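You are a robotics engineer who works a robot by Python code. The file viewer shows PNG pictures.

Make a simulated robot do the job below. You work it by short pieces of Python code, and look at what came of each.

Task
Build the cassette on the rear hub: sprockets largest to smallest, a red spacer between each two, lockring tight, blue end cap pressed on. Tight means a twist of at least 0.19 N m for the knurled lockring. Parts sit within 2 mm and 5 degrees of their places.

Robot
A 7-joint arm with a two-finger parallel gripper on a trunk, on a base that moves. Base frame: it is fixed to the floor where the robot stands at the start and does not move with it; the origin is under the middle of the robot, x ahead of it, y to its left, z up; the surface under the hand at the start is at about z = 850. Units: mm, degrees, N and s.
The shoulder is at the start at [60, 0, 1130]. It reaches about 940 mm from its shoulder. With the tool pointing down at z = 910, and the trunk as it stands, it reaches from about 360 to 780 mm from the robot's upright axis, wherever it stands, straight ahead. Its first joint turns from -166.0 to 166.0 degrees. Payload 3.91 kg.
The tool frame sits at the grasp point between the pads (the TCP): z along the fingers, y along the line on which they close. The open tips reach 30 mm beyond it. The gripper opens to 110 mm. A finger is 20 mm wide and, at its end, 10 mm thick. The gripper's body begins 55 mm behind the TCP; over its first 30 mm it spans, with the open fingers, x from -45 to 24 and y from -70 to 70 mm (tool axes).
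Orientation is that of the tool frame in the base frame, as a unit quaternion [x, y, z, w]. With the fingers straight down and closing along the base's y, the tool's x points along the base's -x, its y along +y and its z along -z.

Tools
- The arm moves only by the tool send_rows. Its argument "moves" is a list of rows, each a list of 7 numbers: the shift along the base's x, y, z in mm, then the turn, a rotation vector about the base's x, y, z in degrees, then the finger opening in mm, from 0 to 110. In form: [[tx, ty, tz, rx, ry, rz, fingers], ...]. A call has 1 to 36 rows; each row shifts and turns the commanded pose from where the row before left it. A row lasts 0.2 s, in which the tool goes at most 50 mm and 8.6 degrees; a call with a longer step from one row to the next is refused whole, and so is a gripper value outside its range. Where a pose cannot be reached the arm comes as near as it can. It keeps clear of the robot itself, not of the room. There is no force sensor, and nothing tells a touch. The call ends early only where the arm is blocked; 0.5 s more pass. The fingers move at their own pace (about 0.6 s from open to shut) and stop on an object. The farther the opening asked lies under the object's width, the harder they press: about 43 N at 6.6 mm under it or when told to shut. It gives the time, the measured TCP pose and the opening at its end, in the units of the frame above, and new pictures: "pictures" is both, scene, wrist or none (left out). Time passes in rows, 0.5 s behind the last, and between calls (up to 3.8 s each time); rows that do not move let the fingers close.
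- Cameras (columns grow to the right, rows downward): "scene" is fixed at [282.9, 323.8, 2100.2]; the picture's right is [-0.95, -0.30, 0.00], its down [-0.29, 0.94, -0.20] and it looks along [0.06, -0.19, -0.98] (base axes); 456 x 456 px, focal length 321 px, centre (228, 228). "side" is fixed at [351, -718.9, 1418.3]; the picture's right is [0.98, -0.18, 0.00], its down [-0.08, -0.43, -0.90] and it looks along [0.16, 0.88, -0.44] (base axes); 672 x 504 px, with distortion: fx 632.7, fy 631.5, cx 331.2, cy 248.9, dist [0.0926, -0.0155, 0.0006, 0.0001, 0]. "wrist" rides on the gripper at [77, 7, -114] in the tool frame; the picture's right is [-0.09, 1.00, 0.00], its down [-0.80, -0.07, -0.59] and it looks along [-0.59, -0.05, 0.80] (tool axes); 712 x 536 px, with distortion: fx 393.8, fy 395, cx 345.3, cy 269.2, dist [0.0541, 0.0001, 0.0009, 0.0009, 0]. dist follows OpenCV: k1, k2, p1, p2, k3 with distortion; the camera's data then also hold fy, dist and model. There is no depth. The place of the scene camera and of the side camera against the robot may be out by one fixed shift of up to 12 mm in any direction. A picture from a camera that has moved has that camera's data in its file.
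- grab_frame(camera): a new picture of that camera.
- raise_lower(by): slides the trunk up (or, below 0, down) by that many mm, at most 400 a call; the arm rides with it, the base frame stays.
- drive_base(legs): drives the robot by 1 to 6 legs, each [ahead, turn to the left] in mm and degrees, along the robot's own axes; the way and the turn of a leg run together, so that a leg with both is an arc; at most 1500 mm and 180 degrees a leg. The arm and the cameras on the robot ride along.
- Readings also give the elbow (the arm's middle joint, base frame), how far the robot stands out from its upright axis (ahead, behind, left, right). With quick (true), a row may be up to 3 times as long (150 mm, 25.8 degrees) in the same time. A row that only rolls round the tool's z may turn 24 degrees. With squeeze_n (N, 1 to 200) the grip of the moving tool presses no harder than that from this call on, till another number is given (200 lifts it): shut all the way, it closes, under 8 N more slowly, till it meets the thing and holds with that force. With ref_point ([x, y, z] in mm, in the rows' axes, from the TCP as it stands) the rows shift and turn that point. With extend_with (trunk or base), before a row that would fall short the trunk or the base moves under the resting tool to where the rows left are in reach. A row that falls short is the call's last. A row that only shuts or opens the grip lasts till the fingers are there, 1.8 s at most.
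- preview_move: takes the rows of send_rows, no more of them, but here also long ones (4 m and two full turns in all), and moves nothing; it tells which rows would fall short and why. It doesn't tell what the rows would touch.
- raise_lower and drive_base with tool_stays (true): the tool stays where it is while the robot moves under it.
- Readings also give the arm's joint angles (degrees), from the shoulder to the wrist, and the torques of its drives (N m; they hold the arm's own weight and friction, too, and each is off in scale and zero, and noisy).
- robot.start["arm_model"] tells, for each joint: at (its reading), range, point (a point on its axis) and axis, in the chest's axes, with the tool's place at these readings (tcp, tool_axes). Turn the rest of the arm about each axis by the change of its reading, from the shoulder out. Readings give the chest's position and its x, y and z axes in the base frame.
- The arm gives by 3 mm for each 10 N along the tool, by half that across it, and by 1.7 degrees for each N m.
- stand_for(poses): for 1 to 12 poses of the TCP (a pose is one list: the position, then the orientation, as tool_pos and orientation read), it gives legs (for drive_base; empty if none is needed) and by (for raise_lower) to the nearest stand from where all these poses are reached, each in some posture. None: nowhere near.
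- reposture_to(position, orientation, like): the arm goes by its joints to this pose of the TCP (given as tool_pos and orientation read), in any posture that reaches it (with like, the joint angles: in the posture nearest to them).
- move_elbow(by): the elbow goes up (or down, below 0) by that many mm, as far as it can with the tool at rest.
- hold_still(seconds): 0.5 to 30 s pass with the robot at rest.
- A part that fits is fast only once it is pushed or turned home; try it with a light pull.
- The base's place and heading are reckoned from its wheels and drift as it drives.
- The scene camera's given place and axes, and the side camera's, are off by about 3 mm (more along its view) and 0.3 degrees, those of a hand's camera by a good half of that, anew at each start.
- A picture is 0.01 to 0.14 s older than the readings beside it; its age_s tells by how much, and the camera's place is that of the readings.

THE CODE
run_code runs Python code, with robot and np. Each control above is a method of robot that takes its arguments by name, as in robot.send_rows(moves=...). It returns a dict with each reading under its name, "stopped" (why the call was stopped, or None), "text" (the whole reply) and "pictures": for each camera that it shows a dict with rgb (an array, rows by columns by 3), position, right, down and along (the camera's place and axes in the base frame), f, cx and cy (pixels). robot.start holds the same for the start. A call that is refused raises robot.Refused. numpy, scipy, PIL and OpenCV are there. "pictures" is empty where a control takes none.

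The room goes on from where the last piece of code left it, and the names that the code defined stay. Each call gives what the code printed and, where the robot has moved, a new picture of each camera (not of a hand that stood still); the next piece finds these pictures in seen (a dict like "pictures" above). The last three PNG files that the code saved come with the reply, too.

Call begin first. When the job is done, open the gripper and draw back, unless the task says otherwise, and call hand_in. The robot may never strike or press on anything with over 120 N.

Request:
begin()

```text
The code runs in /workdir/runs/start0.
time: 0.0
tool_pos: [449.6, -187.1, 1223.0]
orientation: [0.0, 1.0, 0.001, 0.0]
grip_width: 110.1
joint angles: [28.7, 7.5, 3.4, 100.6, -0.5, 71.9, -25.2]
joint torques: [0.27, -11.94, 0.69, -7.33, 0.06, 0.06, 0.05]
elbow: [136.9, -39.7, 1501.6]
trunk travel left (down, up): [-575.0, 35.0]
robot x, y, heading: [-1.5, 0.5, 0.0]
stands out: [501.0, 250.0, 264.0, 258.0]
chest position: [-1.0, 0.5, 1129.8]
chest axes: [[1.0, 0.0, 0.0], [0.0, 1.0, 0.0], [0.0, 0.0, 1.0]]
at 0 s; pictures: scene, wrist, side
```

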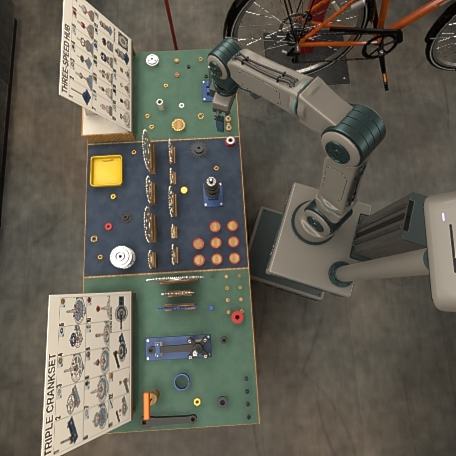

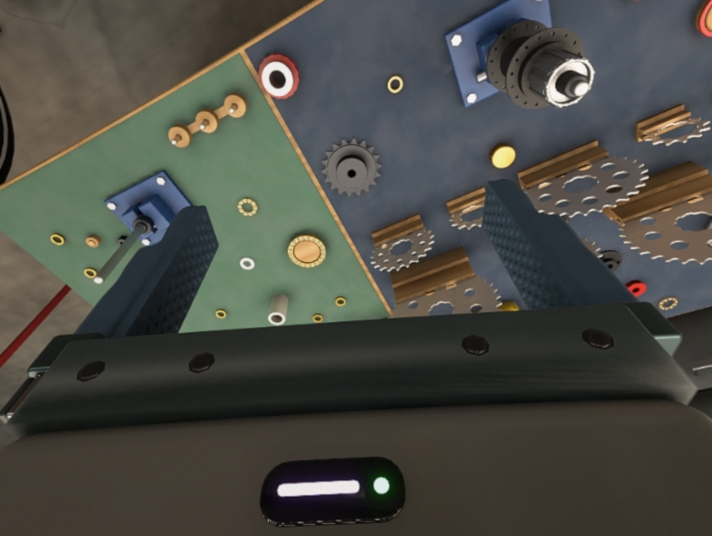

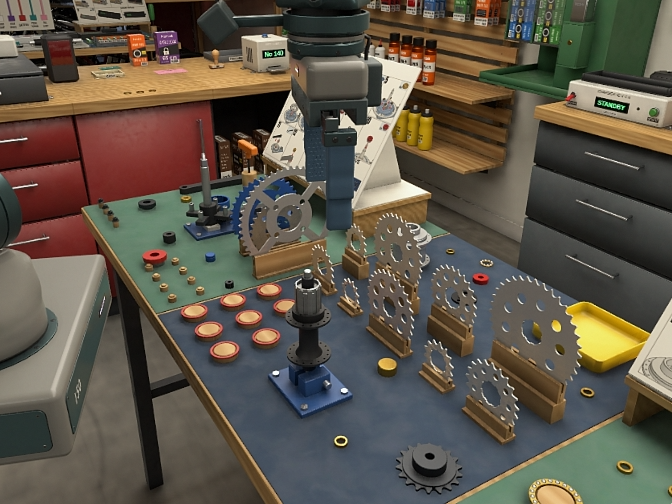

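```python
import cv2, json
from PIL import Image
s=robot.start
for k,v in s.items():
    if k!='pictures': print(k, v)
for c,p in s['pictures'].items():
    print(c,{k:v for k,v in p.items() if k!='rgb'})
def save(img,name,scale=1,box=None):
    if box is not None:
        x0,y0,x1,y1=box; img=img[y0:y1,x0:x1]
    im=cv2.resize(img,None,fx=scale,fy=scale,interpolation=cv2.INTER_CUBIC)
    Image.fromarray(im).save(name)
save(s['pictures']['scene']['rgb'],'a.png',5,(70,120,270,300))
save(s['pictures']['side']['rgb'],'b.png',3,(160,180,660,504))
```

```text
stopped None
text time: 0.0
tool_pos: [449.6, -187.1, 1223.0]
orientation: [0.0, 1.0, 0.001, 0.0]
grip_width: 110.1
joint angles: [28.7, 7.5, 3.4, 100.6, -0.5, 71.9, -25.2]
joint torques: [0.27, -11.94, 0.69, -7.33, 0.06, 0.06, 0.05]
elbow: [136.9, -39.7, 1501.6]
trunk travel left (down, up): [-575.0, 35.0]
robot x, y, heading: [-1.5, 0.5, 0.0]
stands out: [501.0, 250.0, 264.0, 258.0]
chest position: [-1.0, 0.5, 1129.8]
chest axes: [[1.0, 0.0, 0.0], [0.0, 1.0, 0.0], [0.0, 0.0, 1.0]]
time 0.0
tool_pos [449.6, -187.1, 1223.0]
orientation [0.0, 1.0, 0.001, 0.0]
grip_width 110.1
joint angles [28.7, 7.5, 3.4, 100.6, -0.5, 71.9, -25.2]
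joint torques [0.27, -11.94, 0.69, -7.33, 0.06, 0.06, 0.05]
elbow [136.9, -39.7, 1501.6]
trunk travel left (down, up) [-575.0, 35.0]
robot x, y, heading [-1.5, 0.5, 0.0]
stands out [501.0, 250.0, 264.0, 258.0]
chest position [-1.0, 0.5, 1129.8]
chest axes [[1.0, 0.0, 0.0], [0.0, 1.0, 0.0], [0.0, 0.0, 1.0]]
arm_model {'at': [28.66, 7.55, 3.37, 100.58, -0.46, 71.88, -25.17], 'range': [[-164.0, 164.0], [-84.0, 118.0], [-147.0, 147.0], [2.0, 147.0], [-164.0, 164.0], [-115.0, 115.0], [-172.0, 172.0]], 'point': [[60.0, 0.0, -159.9], [60.0, 0.0, 0.1], [73.1, -7.2, 113.1], [137.6, -40.0, 371.8], [244.5, -90.5, 372.9], [449.2, -186.7, 298.9], [449.2, -186.7, 228.9]], 'axis': [[0.0, 0.0, -1.0], [0.4796, 0.8775, 0.0], [0.1152, -0.063, 0.9913], [0.4276, 0.9039, 0.0078], [0.8602, -0.4043, -0.3109], [0.4254, 0.905, 0.0001], [0.0001, 0.0, -1.0]], 'slides': [False, False, False, False, False, False, False], 'tcp': [449.2, -186.7, 93.9], 'tool_axes': [[-1.0, 0.0, -0.0001], [0.0, 1.0, 0.0], [0.0001, 0.0, -1.0]]}
scene {'position': array([ 282.9,  323.8, 2100.2]), 'right': array([-0.9541, -0.2994,  0.    ]), 'down': array([-0.2935,  0.9354, -0.1969]), 'along': array([ 0.059 , -0.1879, -0.9804]), 'f': 320.8, 'cx': 228.0, 'cy': 228.0, 'age_s': 0.118}
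wrist {'position': array([ 372.2, -179.9, 1338.6]), 'right': array([0.0877, 0.9961, 0.0011]), 'down': array([ 0.8005, -0.0712,  0.5952]), 'along': array([ 0.593 , -0.0513, -0.8036]), 'f': 393.8, 'cx': 345.3, 'cy': 269.2, 'fy': 395.0, 'dist': array([0.0541, 0.0001, 0.0009, 0.0009, 0.    ]), 'model': 'radial', 'age_s': 0.053}
side {'position': array([ 351. , -718.9, 1418.3]), 'right': array([ 0.9841, -0.1777,  0.    ]), 'down': array([-0.078 , -0.4323, -0.8983]), 'along': array([ 0.1596,  0.884 , -0.4393]), 'f': 632.7, 'cx': 331.2, 'cy': 248.9, 'fy': 631.5, 'dist': array([ 0.0926, -0.0155,  0.0006,  0.0001,  0.    ]), 'model': 'radial', 'age_s': 0.112}
at 0 s; pictures: a.png, b.png
```

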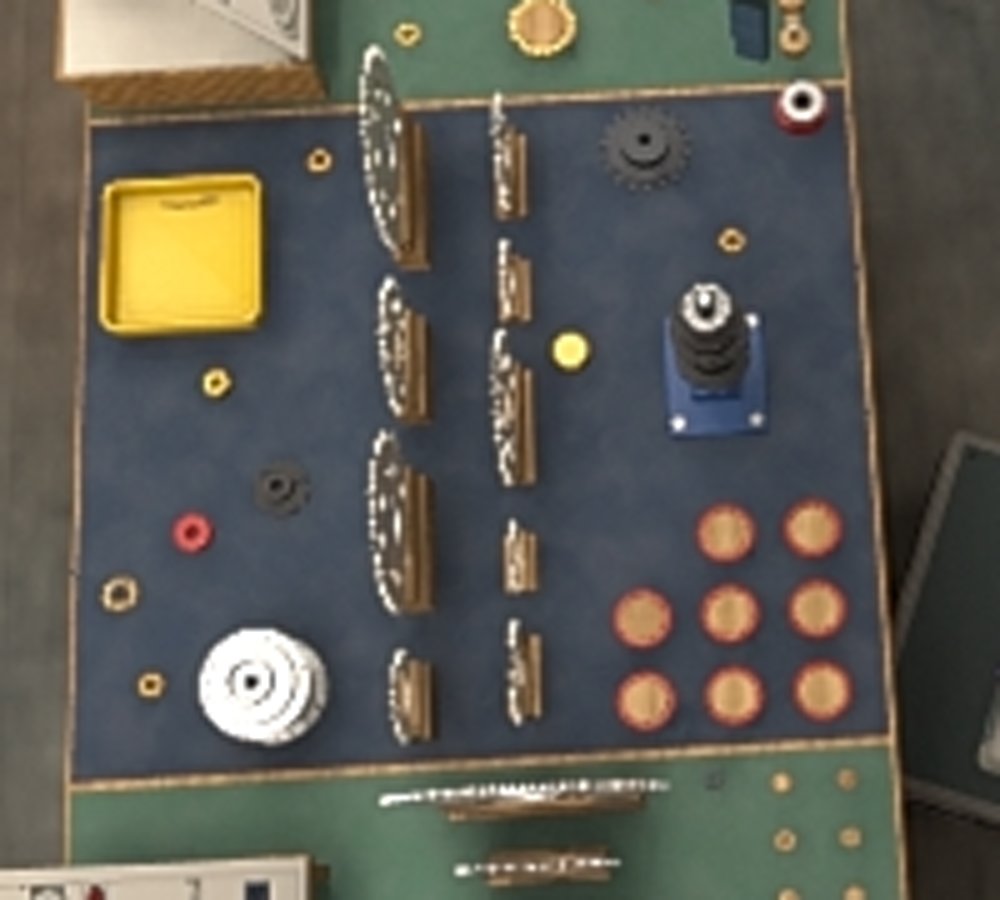

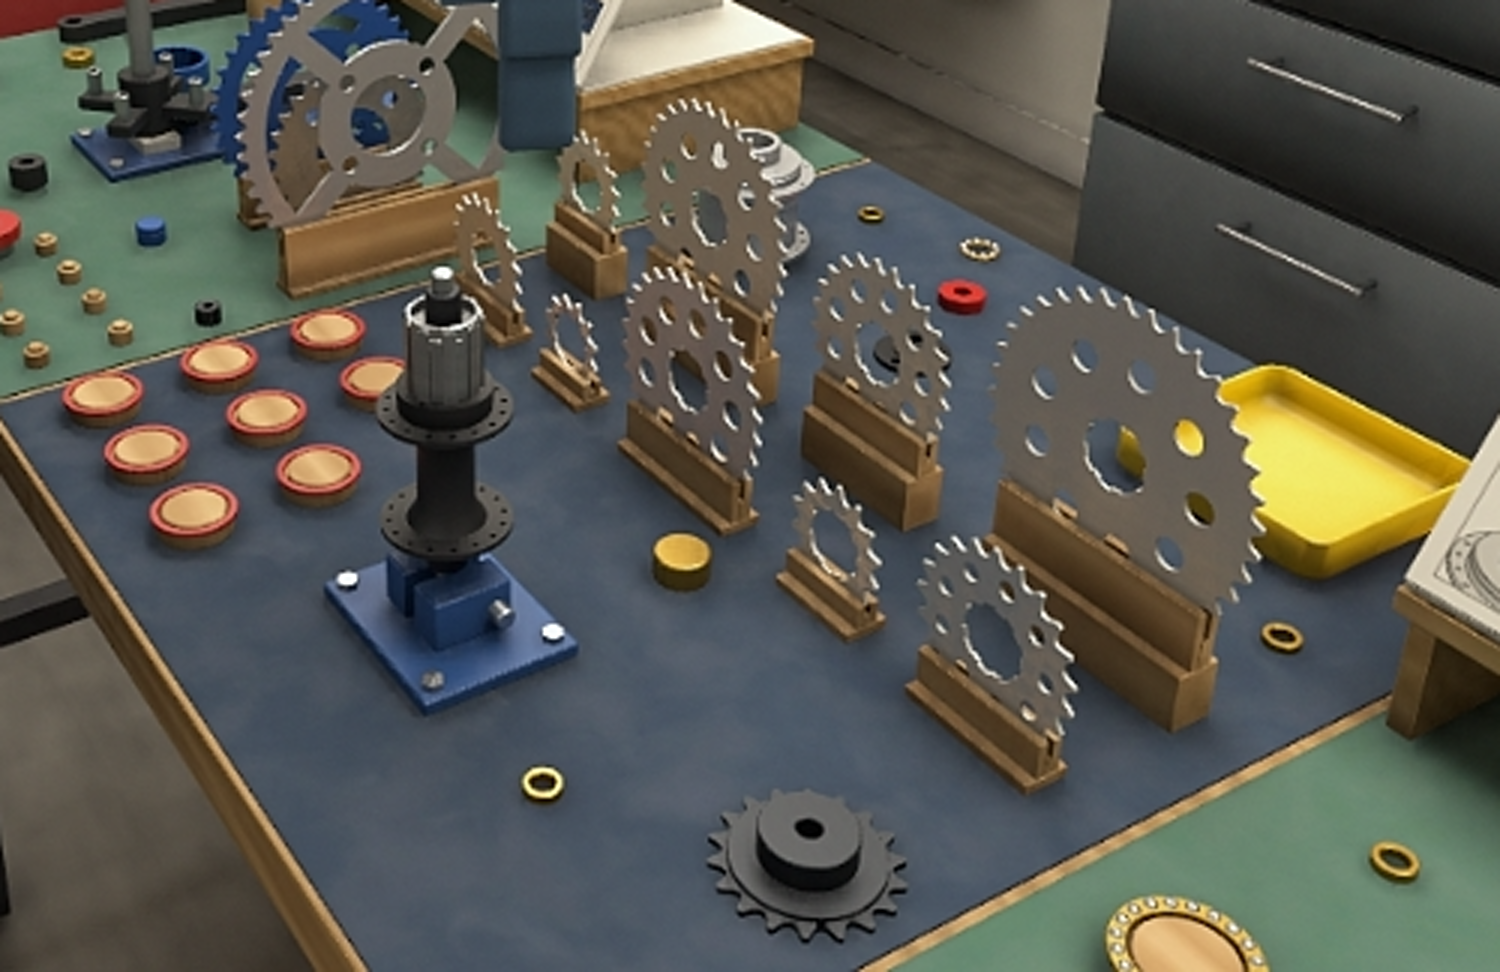

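```python
from scipy.spatial.transform import Rotation as Rot
np.set_printoptions(precision=2,suppress=True,linewidth=150)
def Kof(p):
    return np.array([[p['f'],0,p['cx']],[0,p.get('fy',p['f']),p['cy']],[0,0,1.]]), np.array(p.get('dist',np.zeros(5)),float)
def Rof(p):
    M=np.array([p['right'],p['down'],p['along']],float).T
    u,_,vt=np.linalg.svd(M); return u@vt
def ray(p,uv):
    K,D=Kof(p); uv=np.array(uv,float).reshape(-1,1,2)
    n=cv2.undistortPoints(uv,K,D).reshape(-1,2)
    d=np.c_[n,np.ones(len(n))]@Rof(p).T
    return d/np.linalg.norm(d,axis=1)[:,None]
def onz(p,uv,z):
    d=ray(p,uv); o=np.array(p['position'],float)
    r=o+d*((z-o[2])/d[:,2])[:,None]
    return r[0] if len(r)==1 else r
def onplane(p,uv,p0,n):
    d=ray(p,uv); o=np.array(p['position'],float)
    r=o+d*(((np.array(p0)-o)@n)/(d@n))[:,None]
    return r[0] if len(r)==1 else r
def proj(p,X):
    K,D=Kof(p); X=np.array(X,float).reshape(-1,3)
    c=(X-p['position'])@Rof(p)
    x=c[:,0]/c[:,2]; y=c[:,1]/c[:,2]; r2=x*x+y*y
    k=1+D[0]*r2+D[1]*r2*r2+D[4]*r2**3
    xd=x*k+2*D[2]*x*y+D[3]*(r2+2*x*x); yd=y*k+D[2]*(r2+2*y*y)+2*D[3]*x*y
    r=np.c_[K[0,0]*xd+K[0,2],K[1,1]*yd+K[1,2]]
    return r[0] if len(r)==1 else r
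def tri(obs):
    A=np.zeros((3,3));b=np.zeros(3)
    for p,uv in obs:
        d=ray(p,uv)[0]; M=np.eye(3)-np.outer(d,d); A+=M; b+=M@p['position']
    X=np.linalg.solve(A,b)
    return X,[np.round(proj(p,X)-uv,1) for p,uv in obs]
P0=s['pictures']
sc=lambda u,v:(70+u/5-.4,120+v/5-.4)
sd=lambda u,v:(160+u/3-.33,180+v/3-.33)
print('axle top',tri([(P0['scene'],sc(706,297)),(P0['side'],sd(442,273)),(P0['wrist'],(580,88))]))
print('yellow',tri([(P0['scene'],sc(570,350)),(P0['side'],sd(682,550)),(P0['wrist'],(504,156))]))
print('washer',tri([(P0['scene'],sc(732,240)),(P0['side'],sd(543,782)),(P0['wrist'],(395,84))]))
print('gear',tri([(P0['scene'],sc(644,140)),(P0['side'],sd(809,827)),(P0['wrist'],(352,173))]))
print('red',tri([(P0['scene'],sc(802,100)),(P0['wrist'],(278,78))]))
print(onz(P0['scene'],[sc(845,85),sc(890,740),sc(72,790),sc(90,125)],850))
print(onz(P0['scene'],[sc(725,533),sc(812,528),sc(642,618),sc(730,612),sc(817,607),sc(645,700),sc(735,695),sc(822,690)],862))
print(onz(P0['scene'],[sc(520,218),sc(528,485),sc(535,715),sc(425,268),sc(430,610),sc(430,740)],850))
save(P0['wrist']['rgb'],'a.png',3,(230,0,712,320))
save(P0['scene']['rgb'],'b.png',3)
```

```text
axle top (array([ 450.37,  -25.79, 1045.83]), [array([1.3, 0.3]), array([ 3.9, -0.1]), array([ 2.6, -0.9])])
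yellow (array([565.22,  -5.77, 876.48]), [array([1.6, 0.7]), array([ 3.4, -0.5]), array([0.2, 1.7])])
washer (array([ 473.31, -135.19,  868.97]), [array([1.1, 0.7]), array([ 4.2, -1.5]), array([-1.2, -0.1])])
gear (array([ 565.82, -189.96,  881.92]), [array([1.1, 1. ]), array([ 3.8, -1.5]), array([-1.4,  0.9])])
red (array([ 453.44, -254.81,  901.62]), [array([0.6, 0.3]), array([0.2, 3.1])])
[[ 433.15 -304.21  850.  ]
 [ 238.67  210.93  850.  ]
 [ 829.41  436.51  850.  ]
 [1026.75  -79.9   850.  ]]
[[409.94  95.42 862.  ]
 [345.71  71.04 862.  ]
 [450.91 179.22 862.  ]
 [386.87 154.17 862.  ]
 [323.25 130.07 862.  ]
 [428.42 239.21 862.  ]
 [363.31 214.72 862.  ]
 [300.32 190.91 862.  ]]
[[ 655.14 -109.59  850.  ]
 [ 573.74  103.08  850.  ]
 [ 507.81  275.09  850.  ]
 [ 715.26  -44.86  850.  ]
 [ 614.01  221.81  850.  ]
 [ 579.15  317.77  850.  ]]
at 0 s; pictures: a.png, b.png
```

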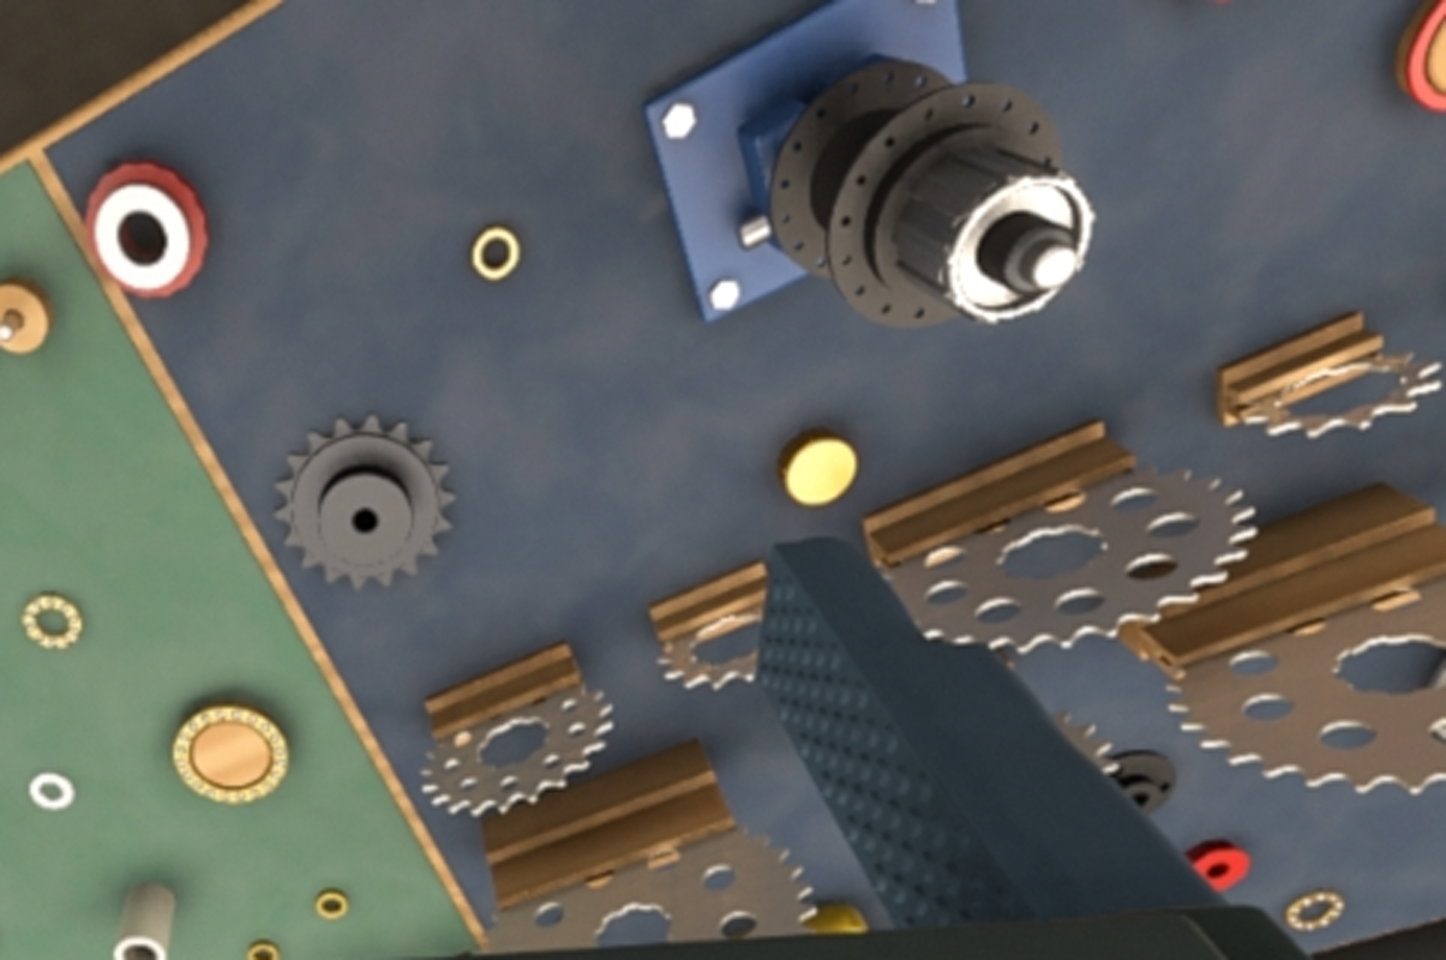

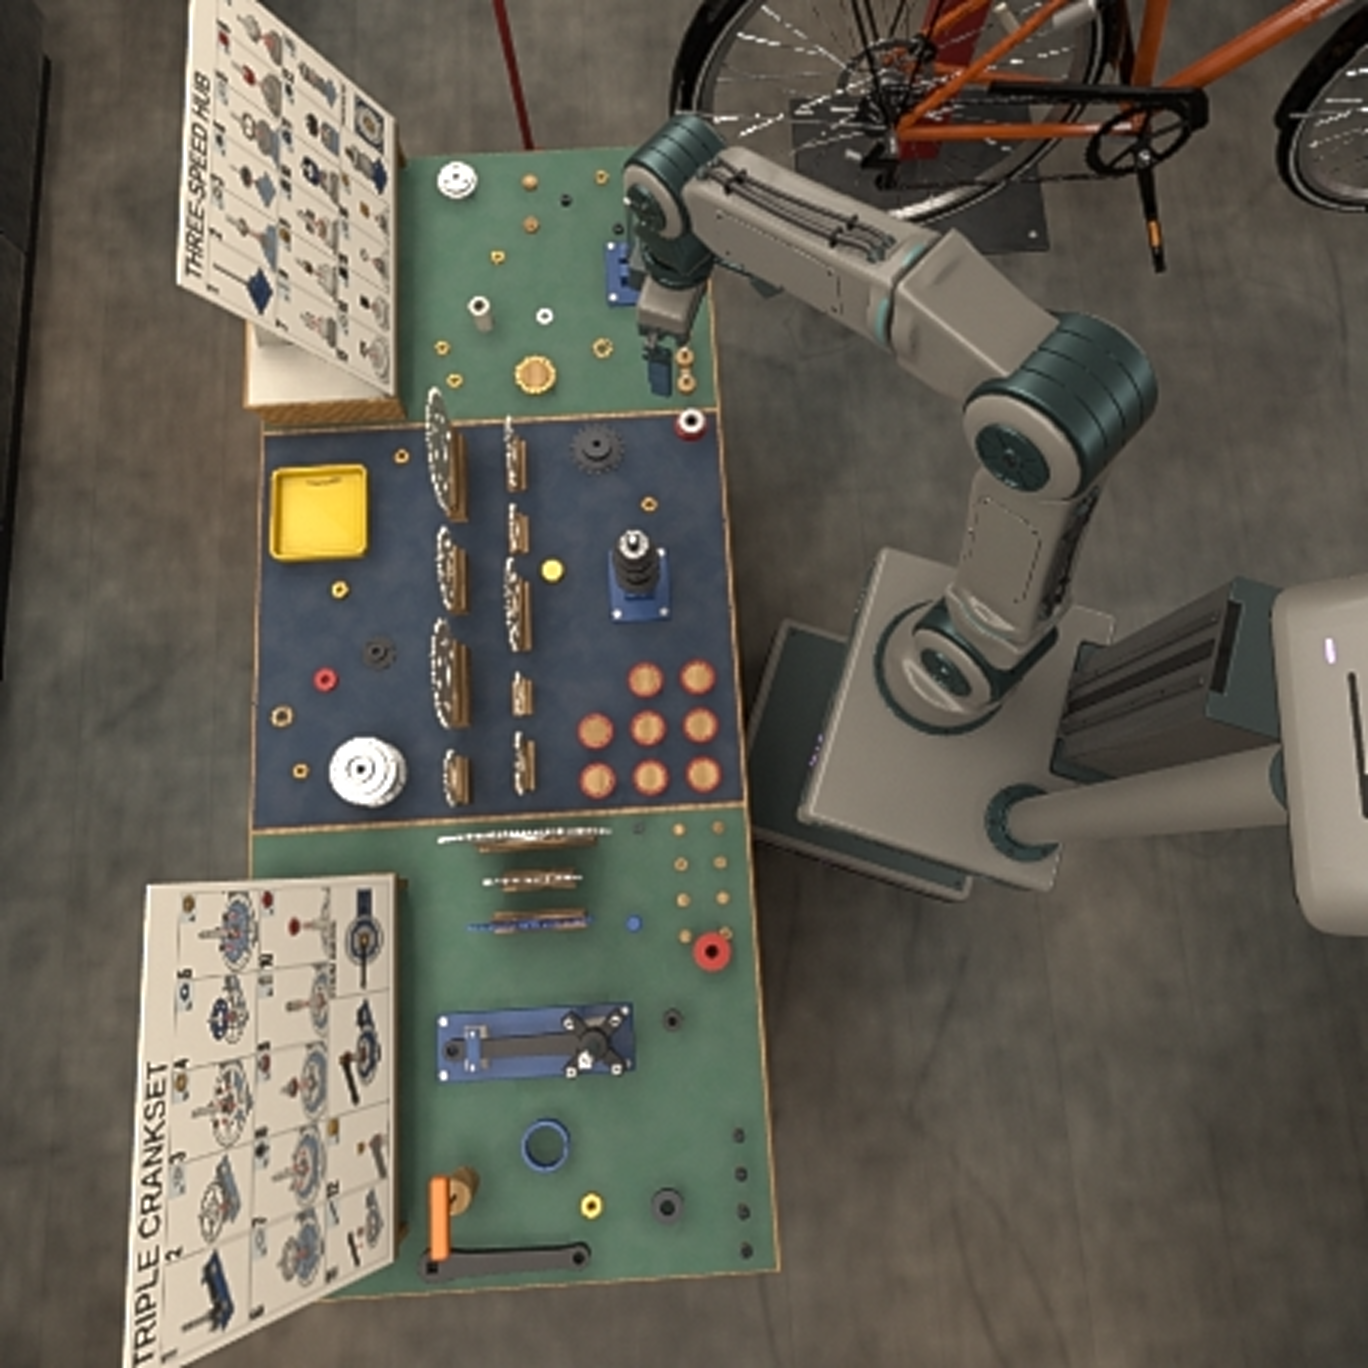

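```python
import pickle
class S: pass
st=S()
st.p=np.array(s['tool_pos'],float); st.R=Rot.from_quat(s['orientation']).as_matrix(); st.g=110.
st.last=s
RD=np.array([[-1,0,0],[0,1,0],[0,0,-1.]])
def Rz(a): return Rot.from_euler('z',a,degrees=True).as_matrix()
def Rv(ax,a):
    ax=np.array(ax,float); return Rot.from_rotvec(ax/np.linalg.norm(ax)*np.radians(a)).as_matrix()
def mp(r=None):
    r=r or st.last
    return np.array(r['tool_pos'],float), Rot.from_quat(r['orientation']).as_matrix()
def rep(r=None):
    r=r or st.last
    p,R=mp(r)
    e=Rot.from_matrix(R@st.R.T).as_rotvec(degrees=True)
    print('t',r['time'],'pos',p,'err',p-st.p,'rerr',e,'g',r['grip_width'],'q',r['joint angles'],'stop',r['stopped'])
def mkrows(p0,R0,p1,R1,g,v=40,w=7,n=None):
    d=np.array(p1,float)-p0; rv=Rot.from_matrix(R1@R0.T).as_rotvec(degrees=True)
    if n is None: n=max(1,int(np.ceil(np.linalg.norm(d)/v)),int(np.ceil(np.linalg.norm(rv)/w)))
    return [list(d/n)+list(rv/n)+[g] for _ in range(n)]
def send(rows,pictures=None,**kw):
    r=None
    for i in range(0,len(rows),36):
        ch=[[float(x) for x in q] for q in rows[i:i+36]]
        k=dict(kw)
        if pictures and i+36>=len(rows): k['pictures']=pictures
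        r=robot.send_rows(moves=ch,**k)
        st.last=r
        for q in ch:
            st.p=st.p+np.array(q[:3]); st.R=Rot.from_rotvec(q[3:6],degrees=True).as_matrix()@st.R; st.g=q[6]
        if r['stopped']:
            print('STOPPED',r['text']); st.p,st.R=mp(r)
            raise RuntimeError('stopped')
    return r
def go(p=None,R=None,g=None,v=40,w=7,n=None,wait=0,quiet=False,**kw):
    p=st.p if p is None else np.array(p,float); R=st.R if R is None else R; g=st.g if g is None else g
    rows=mkrows(st.p,st.R,p,R,g,v,w,n)+[[0,0,0,0,0,0,g]]*wait
    r=send(rows,**kw)
    if not quiet: rep(r)
    return r
def prev(wps):
    p,R=st.p,st.R; rows=[]
    for p1,R1 in wps:
        rows+=mkrows(p,R,p1,R1,st.g,v=100,w=20); p,R=np.array(p1,float),R1
    return robot.preview_move(moves=[[float(x) for x in q] for q in rows])['text']
shots={}
def shot(name,cam='wrist'):
    r=robot.grab_frame(camera=cam); p=r['pictures'][cam]
    p=dict(p); 
    try: p['tp'],p['tR']=mp(r)
    except Exception as e: p['tp'],p['tR']=mp()
    shots[name]=p; return p
TA=20.5
ex=Rz(TA)[:,0]; ey=Rz(TA)[:,1]; ez=np.array([0,0,1.])
go([470,0,1200],Rz(TA)@RD,wait=1)
r=robot.grab_frame(camera='wrist'); print(r.keys())
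a=shot('s1'); save(a['rgb'],'a.png',2)
go([410,190,1200],wait=1)
a=shot('s2'); save(a['rgb'],'b.png',2)
```

```text
t 1.6 pos [ 469.2    1.  1200.2] err [-0.8  1.   0.2] rerr [-0.58  0.01  0.12] g 110.1 q [13.6, 5.5, 15.0, 107.4, -2.0, 67.5, -18.5] stop None
dict_keys(['stopped', 'text', 'taken', 'pictures'])
t 3.5 pos [ 410.8  189.2 1200.4] err [ 0.8 -0.8  0.4] rerr [-0.45 -0.08  0.23] g 110.1 q [-2.8, 4.2, 27.1, 109.2, -2.3, 67.4, 10.2] stop None
at 3 s; pictures: scene, wrist, side, a.png, b.png
```

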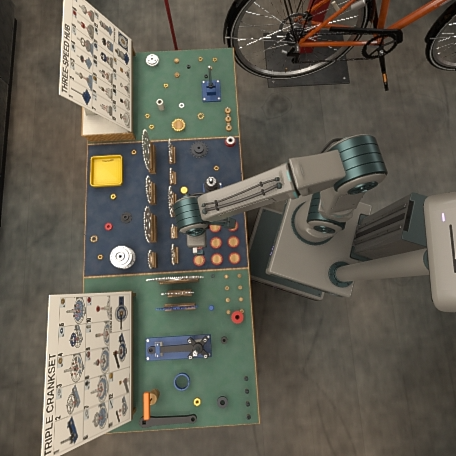

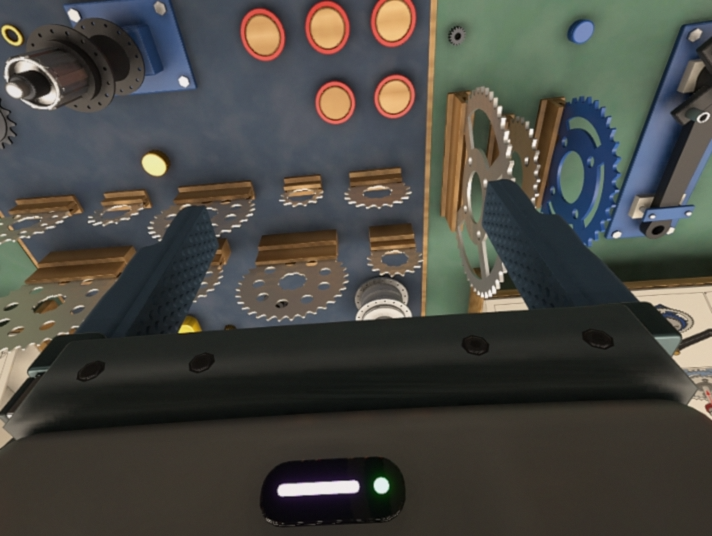

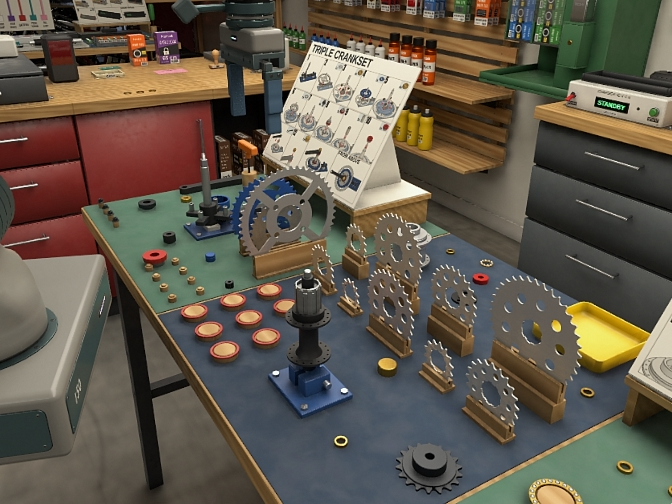

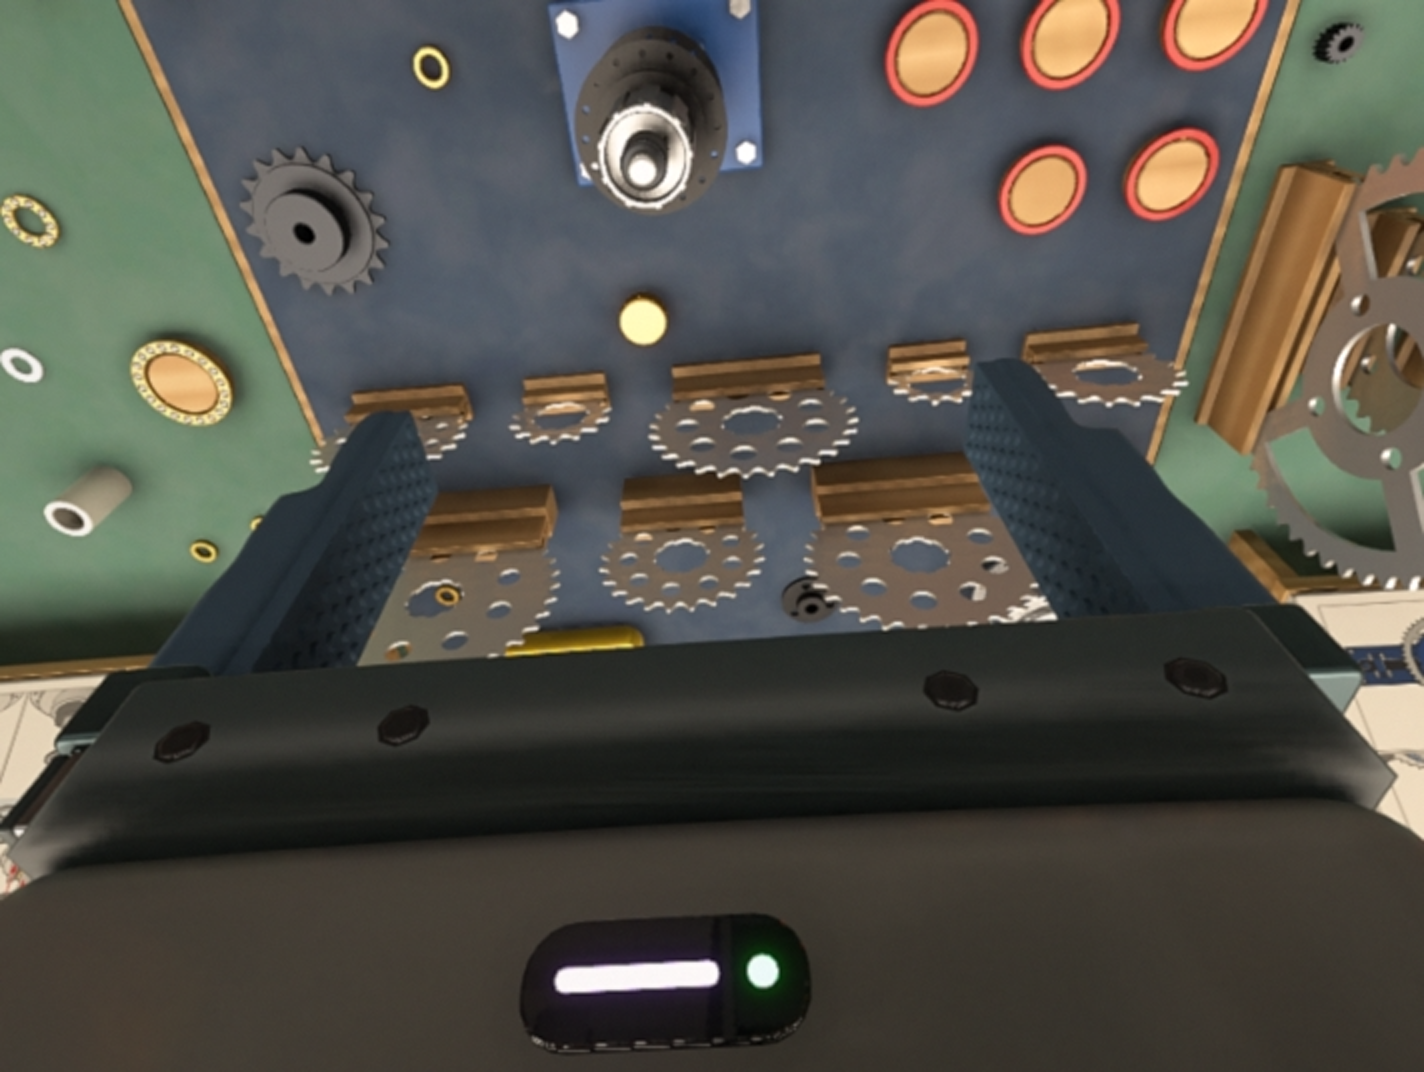

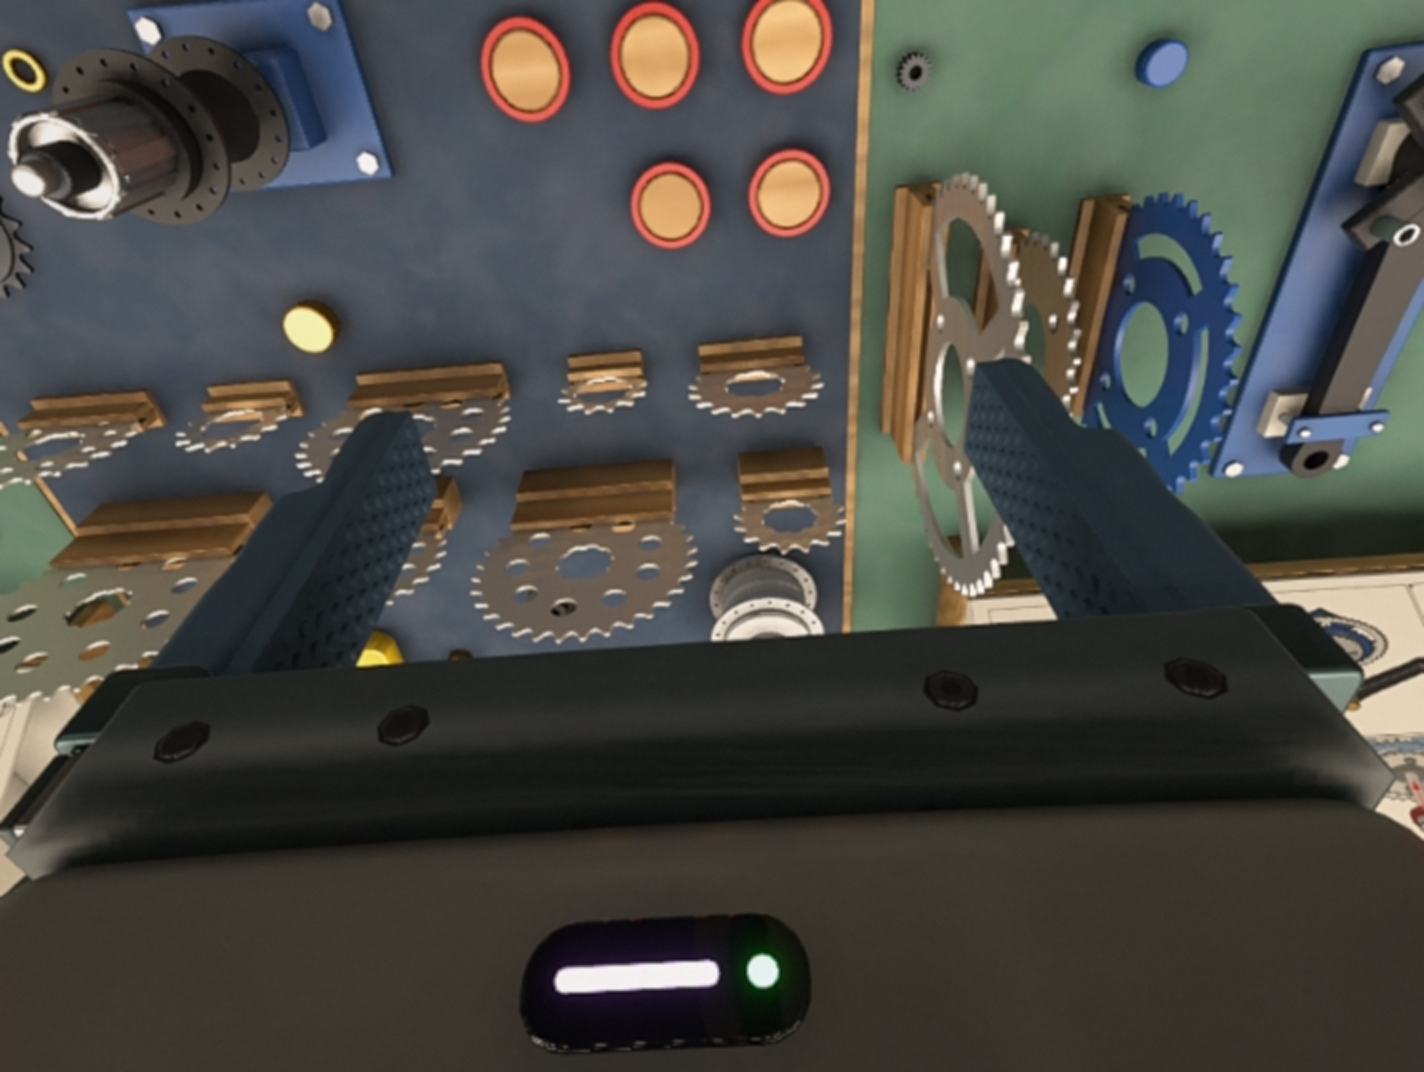

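```python
H=np.array([450,-26,1046.])
camT=np.array([77,7,-114.])
def campose(C,R): return np.array(C)-R@camT
R=Rz(TA)@RD
go(H+ex*30+[0,0,110],R,wait=1)
go(H+ex*35+[0,0,10],R,wait=2)
a=shot('h1'); save(a['rgb'],'a.png',2)
print(a['position'],a['tp'])
u=proj(a,H-[0,0,25]); print(u)
u=u.astype(int); save(a['rgb'],'b.png',5,(max(u[0]-110,0),max(u[1]-110,0),u[0]+110,u[1]+110))
```

```text
t 5.3 pos [ 478.7  -14.9 1158.7] err [0.6  0.59 2.7 ] rerr [-0.36  0.05  0.23] g 110.1 q [13.7, 8.8, 13.2, 110.4, -2.6, 61.2, -20.0] stop None
t 6.5 pos [ 481.   -13.4 1059.7] err [-1.78  0.34  3.7 ] rerr [-0.45 -0.08  0.23] g 110.1 q [12.1, 17.1, 12.2, 117.9, -5.5, 45.6, -17.1] stop None
[ 405.6  -32.7 1173.9] [ 481.   -13.4 1059.7]
[333.73 123.75]
at 6 s; pictures: scene, wrist, side, a.png, b.png
```

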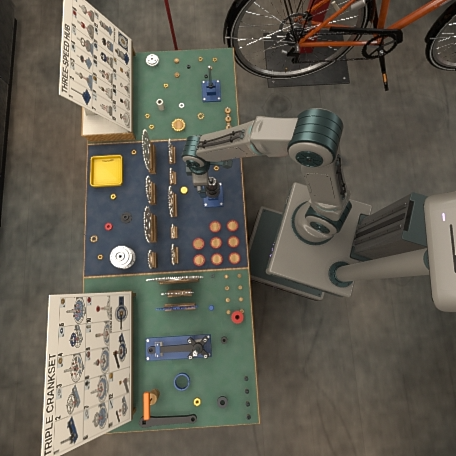

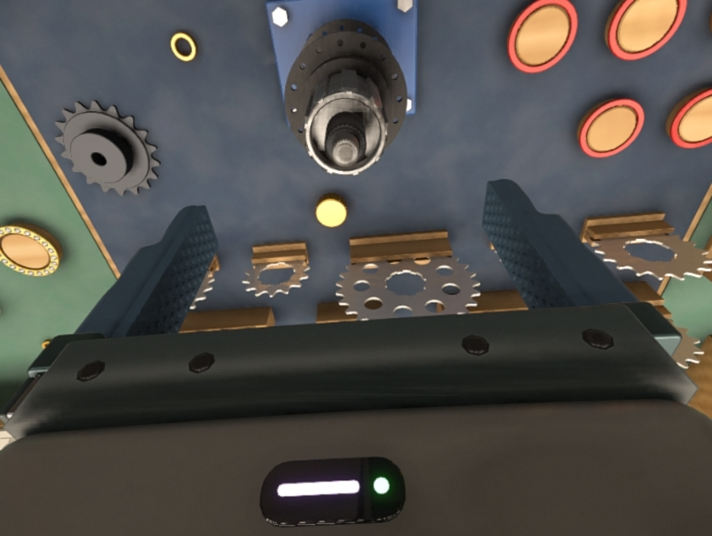

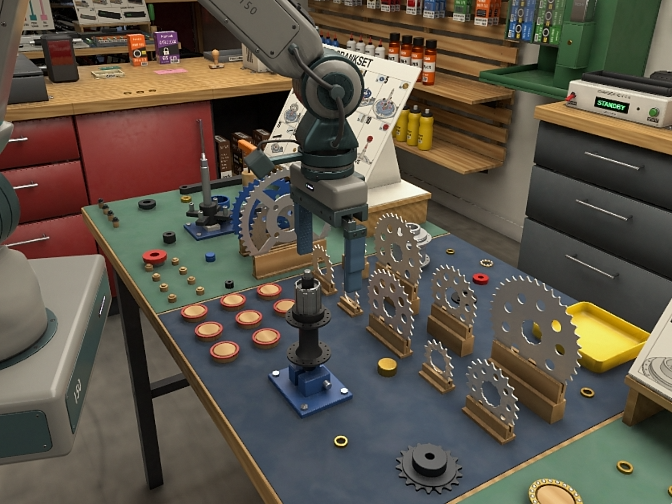

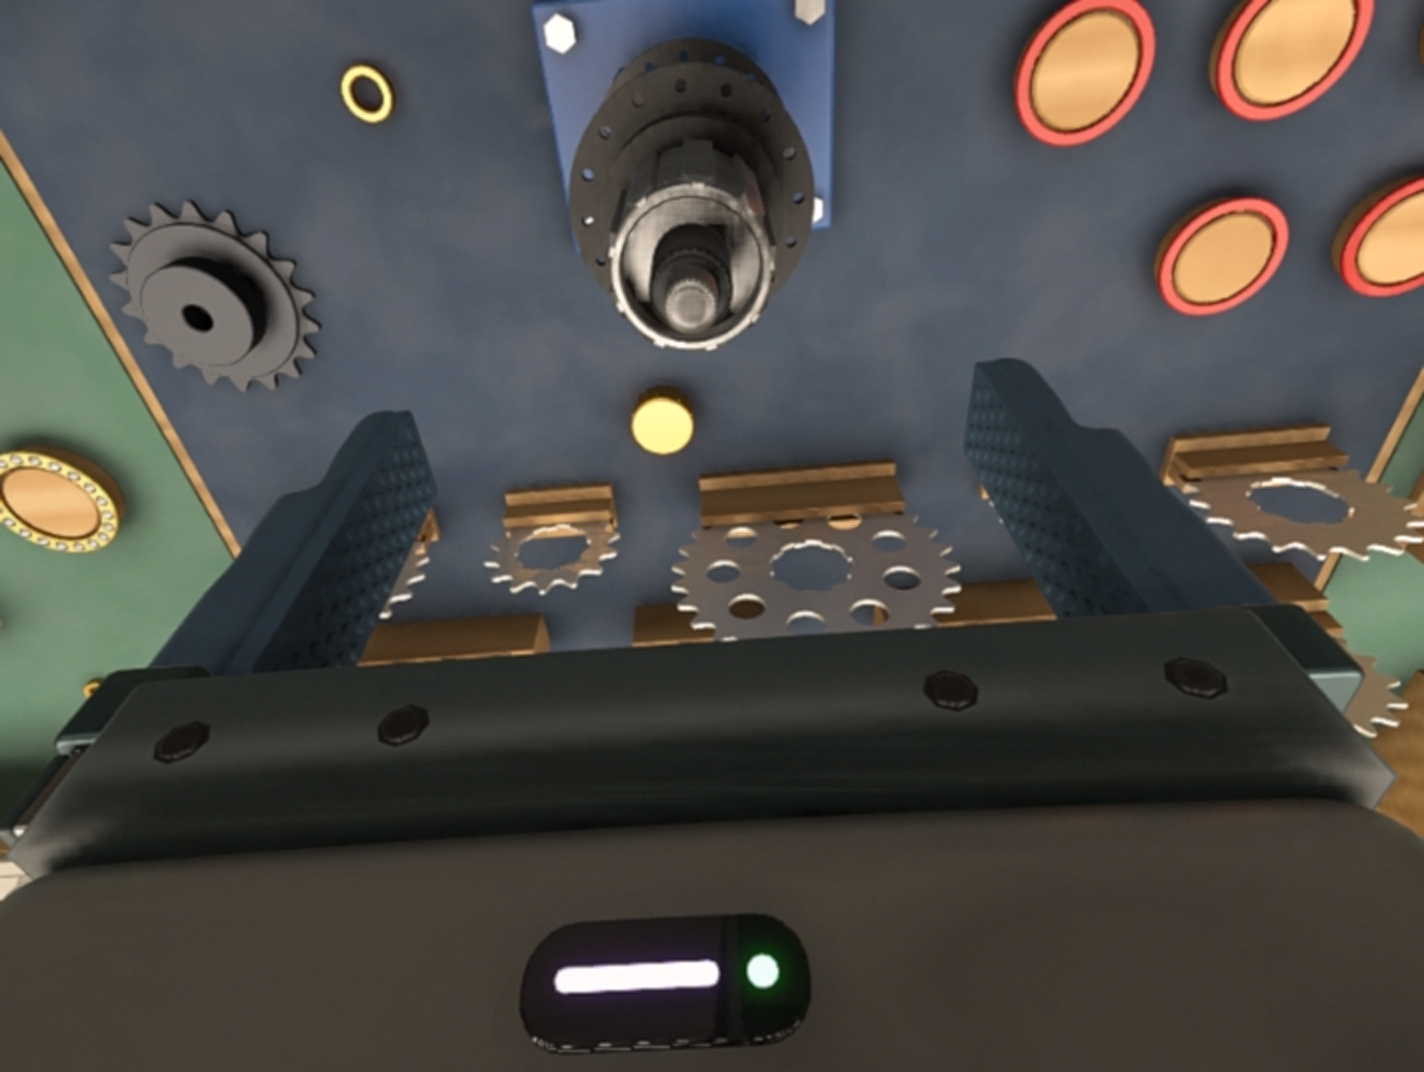

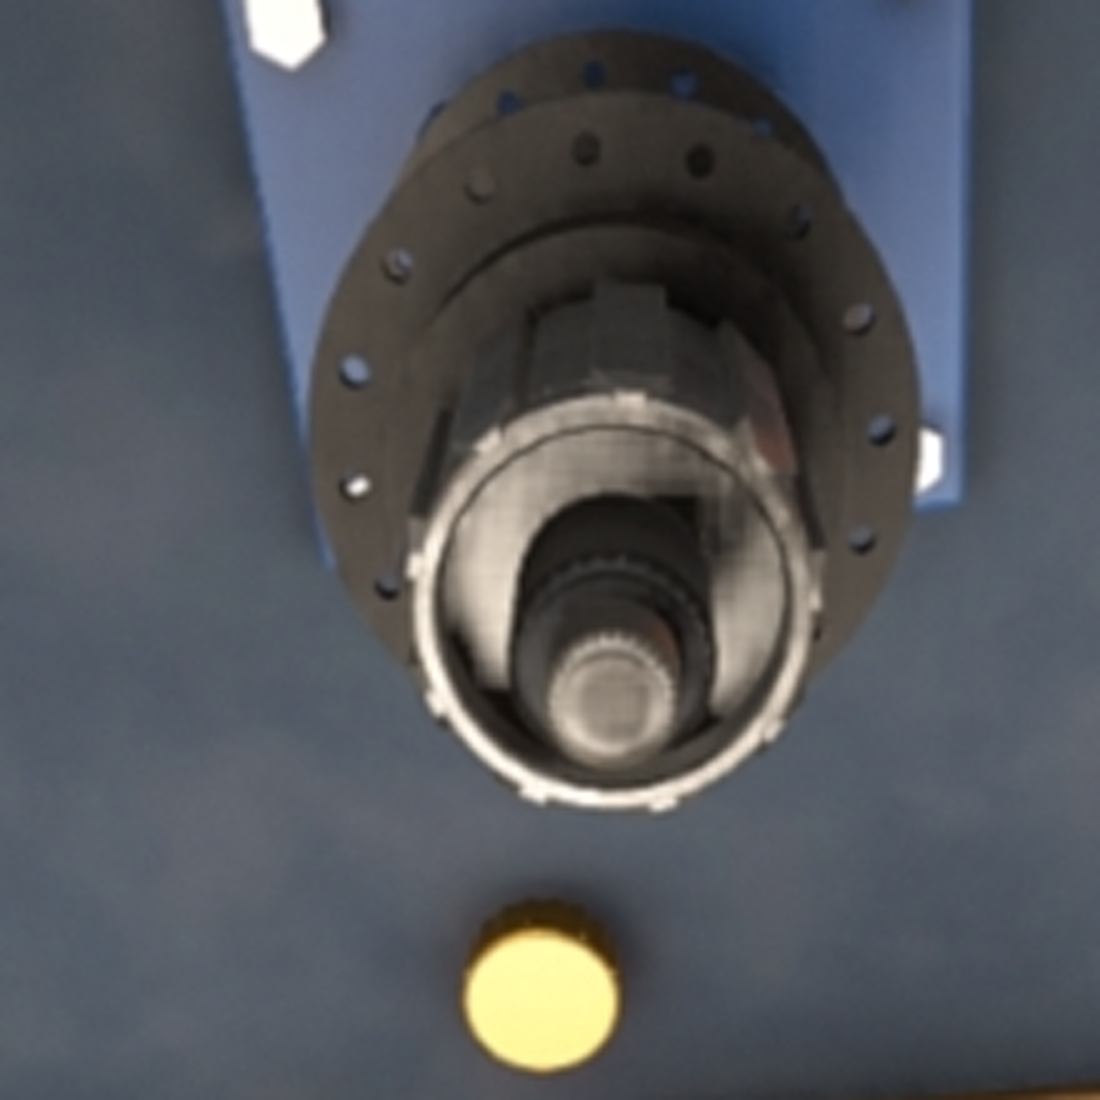

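```python
r=robot.hold_still(seconds=1); st.last=r; rep(); print(r['text'])
go(H+ex*50+[0,0,-20],R,v=15,wait=3)
a=shot('h2'); 
def crop(a,X,name,half=110,scale=5):
    u=proj(a,X).astype(int); x0=max(u[0]-half,0); y0=max(u[1]-half,0)
    save(a['rgb'],name,scale,(x0,y0,u[0]+half,u[1]+half)); print(name,'origin',x0,y0,'scale',scale)
crop(a,H-[0,0,25],'a.png')
print(st.last['text'])
```

```text
t 7.5 pos [ 481.4  -13.5 1059.8] err [-1.38  0.24  3.8 ] rerr [-0.45 -0.08  0.23] g 110.1 q [12.2, 17.1, 12.2, 117.9, -5.5, 45.6, -17.2] stop None
time: 7.5
tool_pos: [481.4, -13.5, 1059.8]
orientation: [-0.18, 0.984, -0.004, 0.0]
grip_width: 110.1
joint angles: [12.2, 17.1, 12.2, 117.9, -5.5, 45.6, -17.2]
joint torques: [0.38, -13.33, 1.15, -5.94, 0.07, 0.02, 0.08]
elbow: [207.0, -20.4, 1483.0]
trunk travel left (down, up): [-575.0, 35.0]
robot x, y, heading: [-1.5, 0.5, 0.0]
stands out: [530.0, 250.0, 264.0, 258.0]
chest position: [-1.0, 0.6, 1129.8]
chest axes: [[1.0, 0.0, 0.0], [0.0, 1.0, -0.0001], [0.0, 0.0001, 1.0]]
t 8.7 pos [ 494.8   -6.9 1027.6] err [-2.03  1.59  1.6 ] rerr [-0.38  0.16  0.12] g 110.1 q [12.6, 22.3, 14.0, 116.7, -8.4, 42.0, -13.9] stop None
a.png origin 215 0 scale 5
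time: 8.7
tool_pos: [494.8, -6.9, 1027.6]
orientation: [-0.179, 0.984, -0.003, -0.002]
grip_width: 110.1
joint angles: [12.6, 22.3, 14.0, 116.7, -8.4, 42.0, -13.9]
joint torques: [-0.09, -14.43, 1.65, -5.28, 0.03, -0.01, 0.09]
elbow: [233.5, -30.4, 1468.9]
joints allow a turn about the tool's z of: [250.0, -210.0]
trunk travel left (down, up): [-575.0, 35.0]
robot x, y, heading: [-1.5, 0.5, 0.0]
stands out: [547.0, 250.0, 264.0, 258.0]
chest position: [-0.9, 0.6, 1130.0]
chest axes: [[1.0, 0.0, -0.0001], [0.0, 1.0, -0.0001], [0.0001, 0.0001, 1.0]]
at 9 s; pictures: scene, wrist, side, a.png
```

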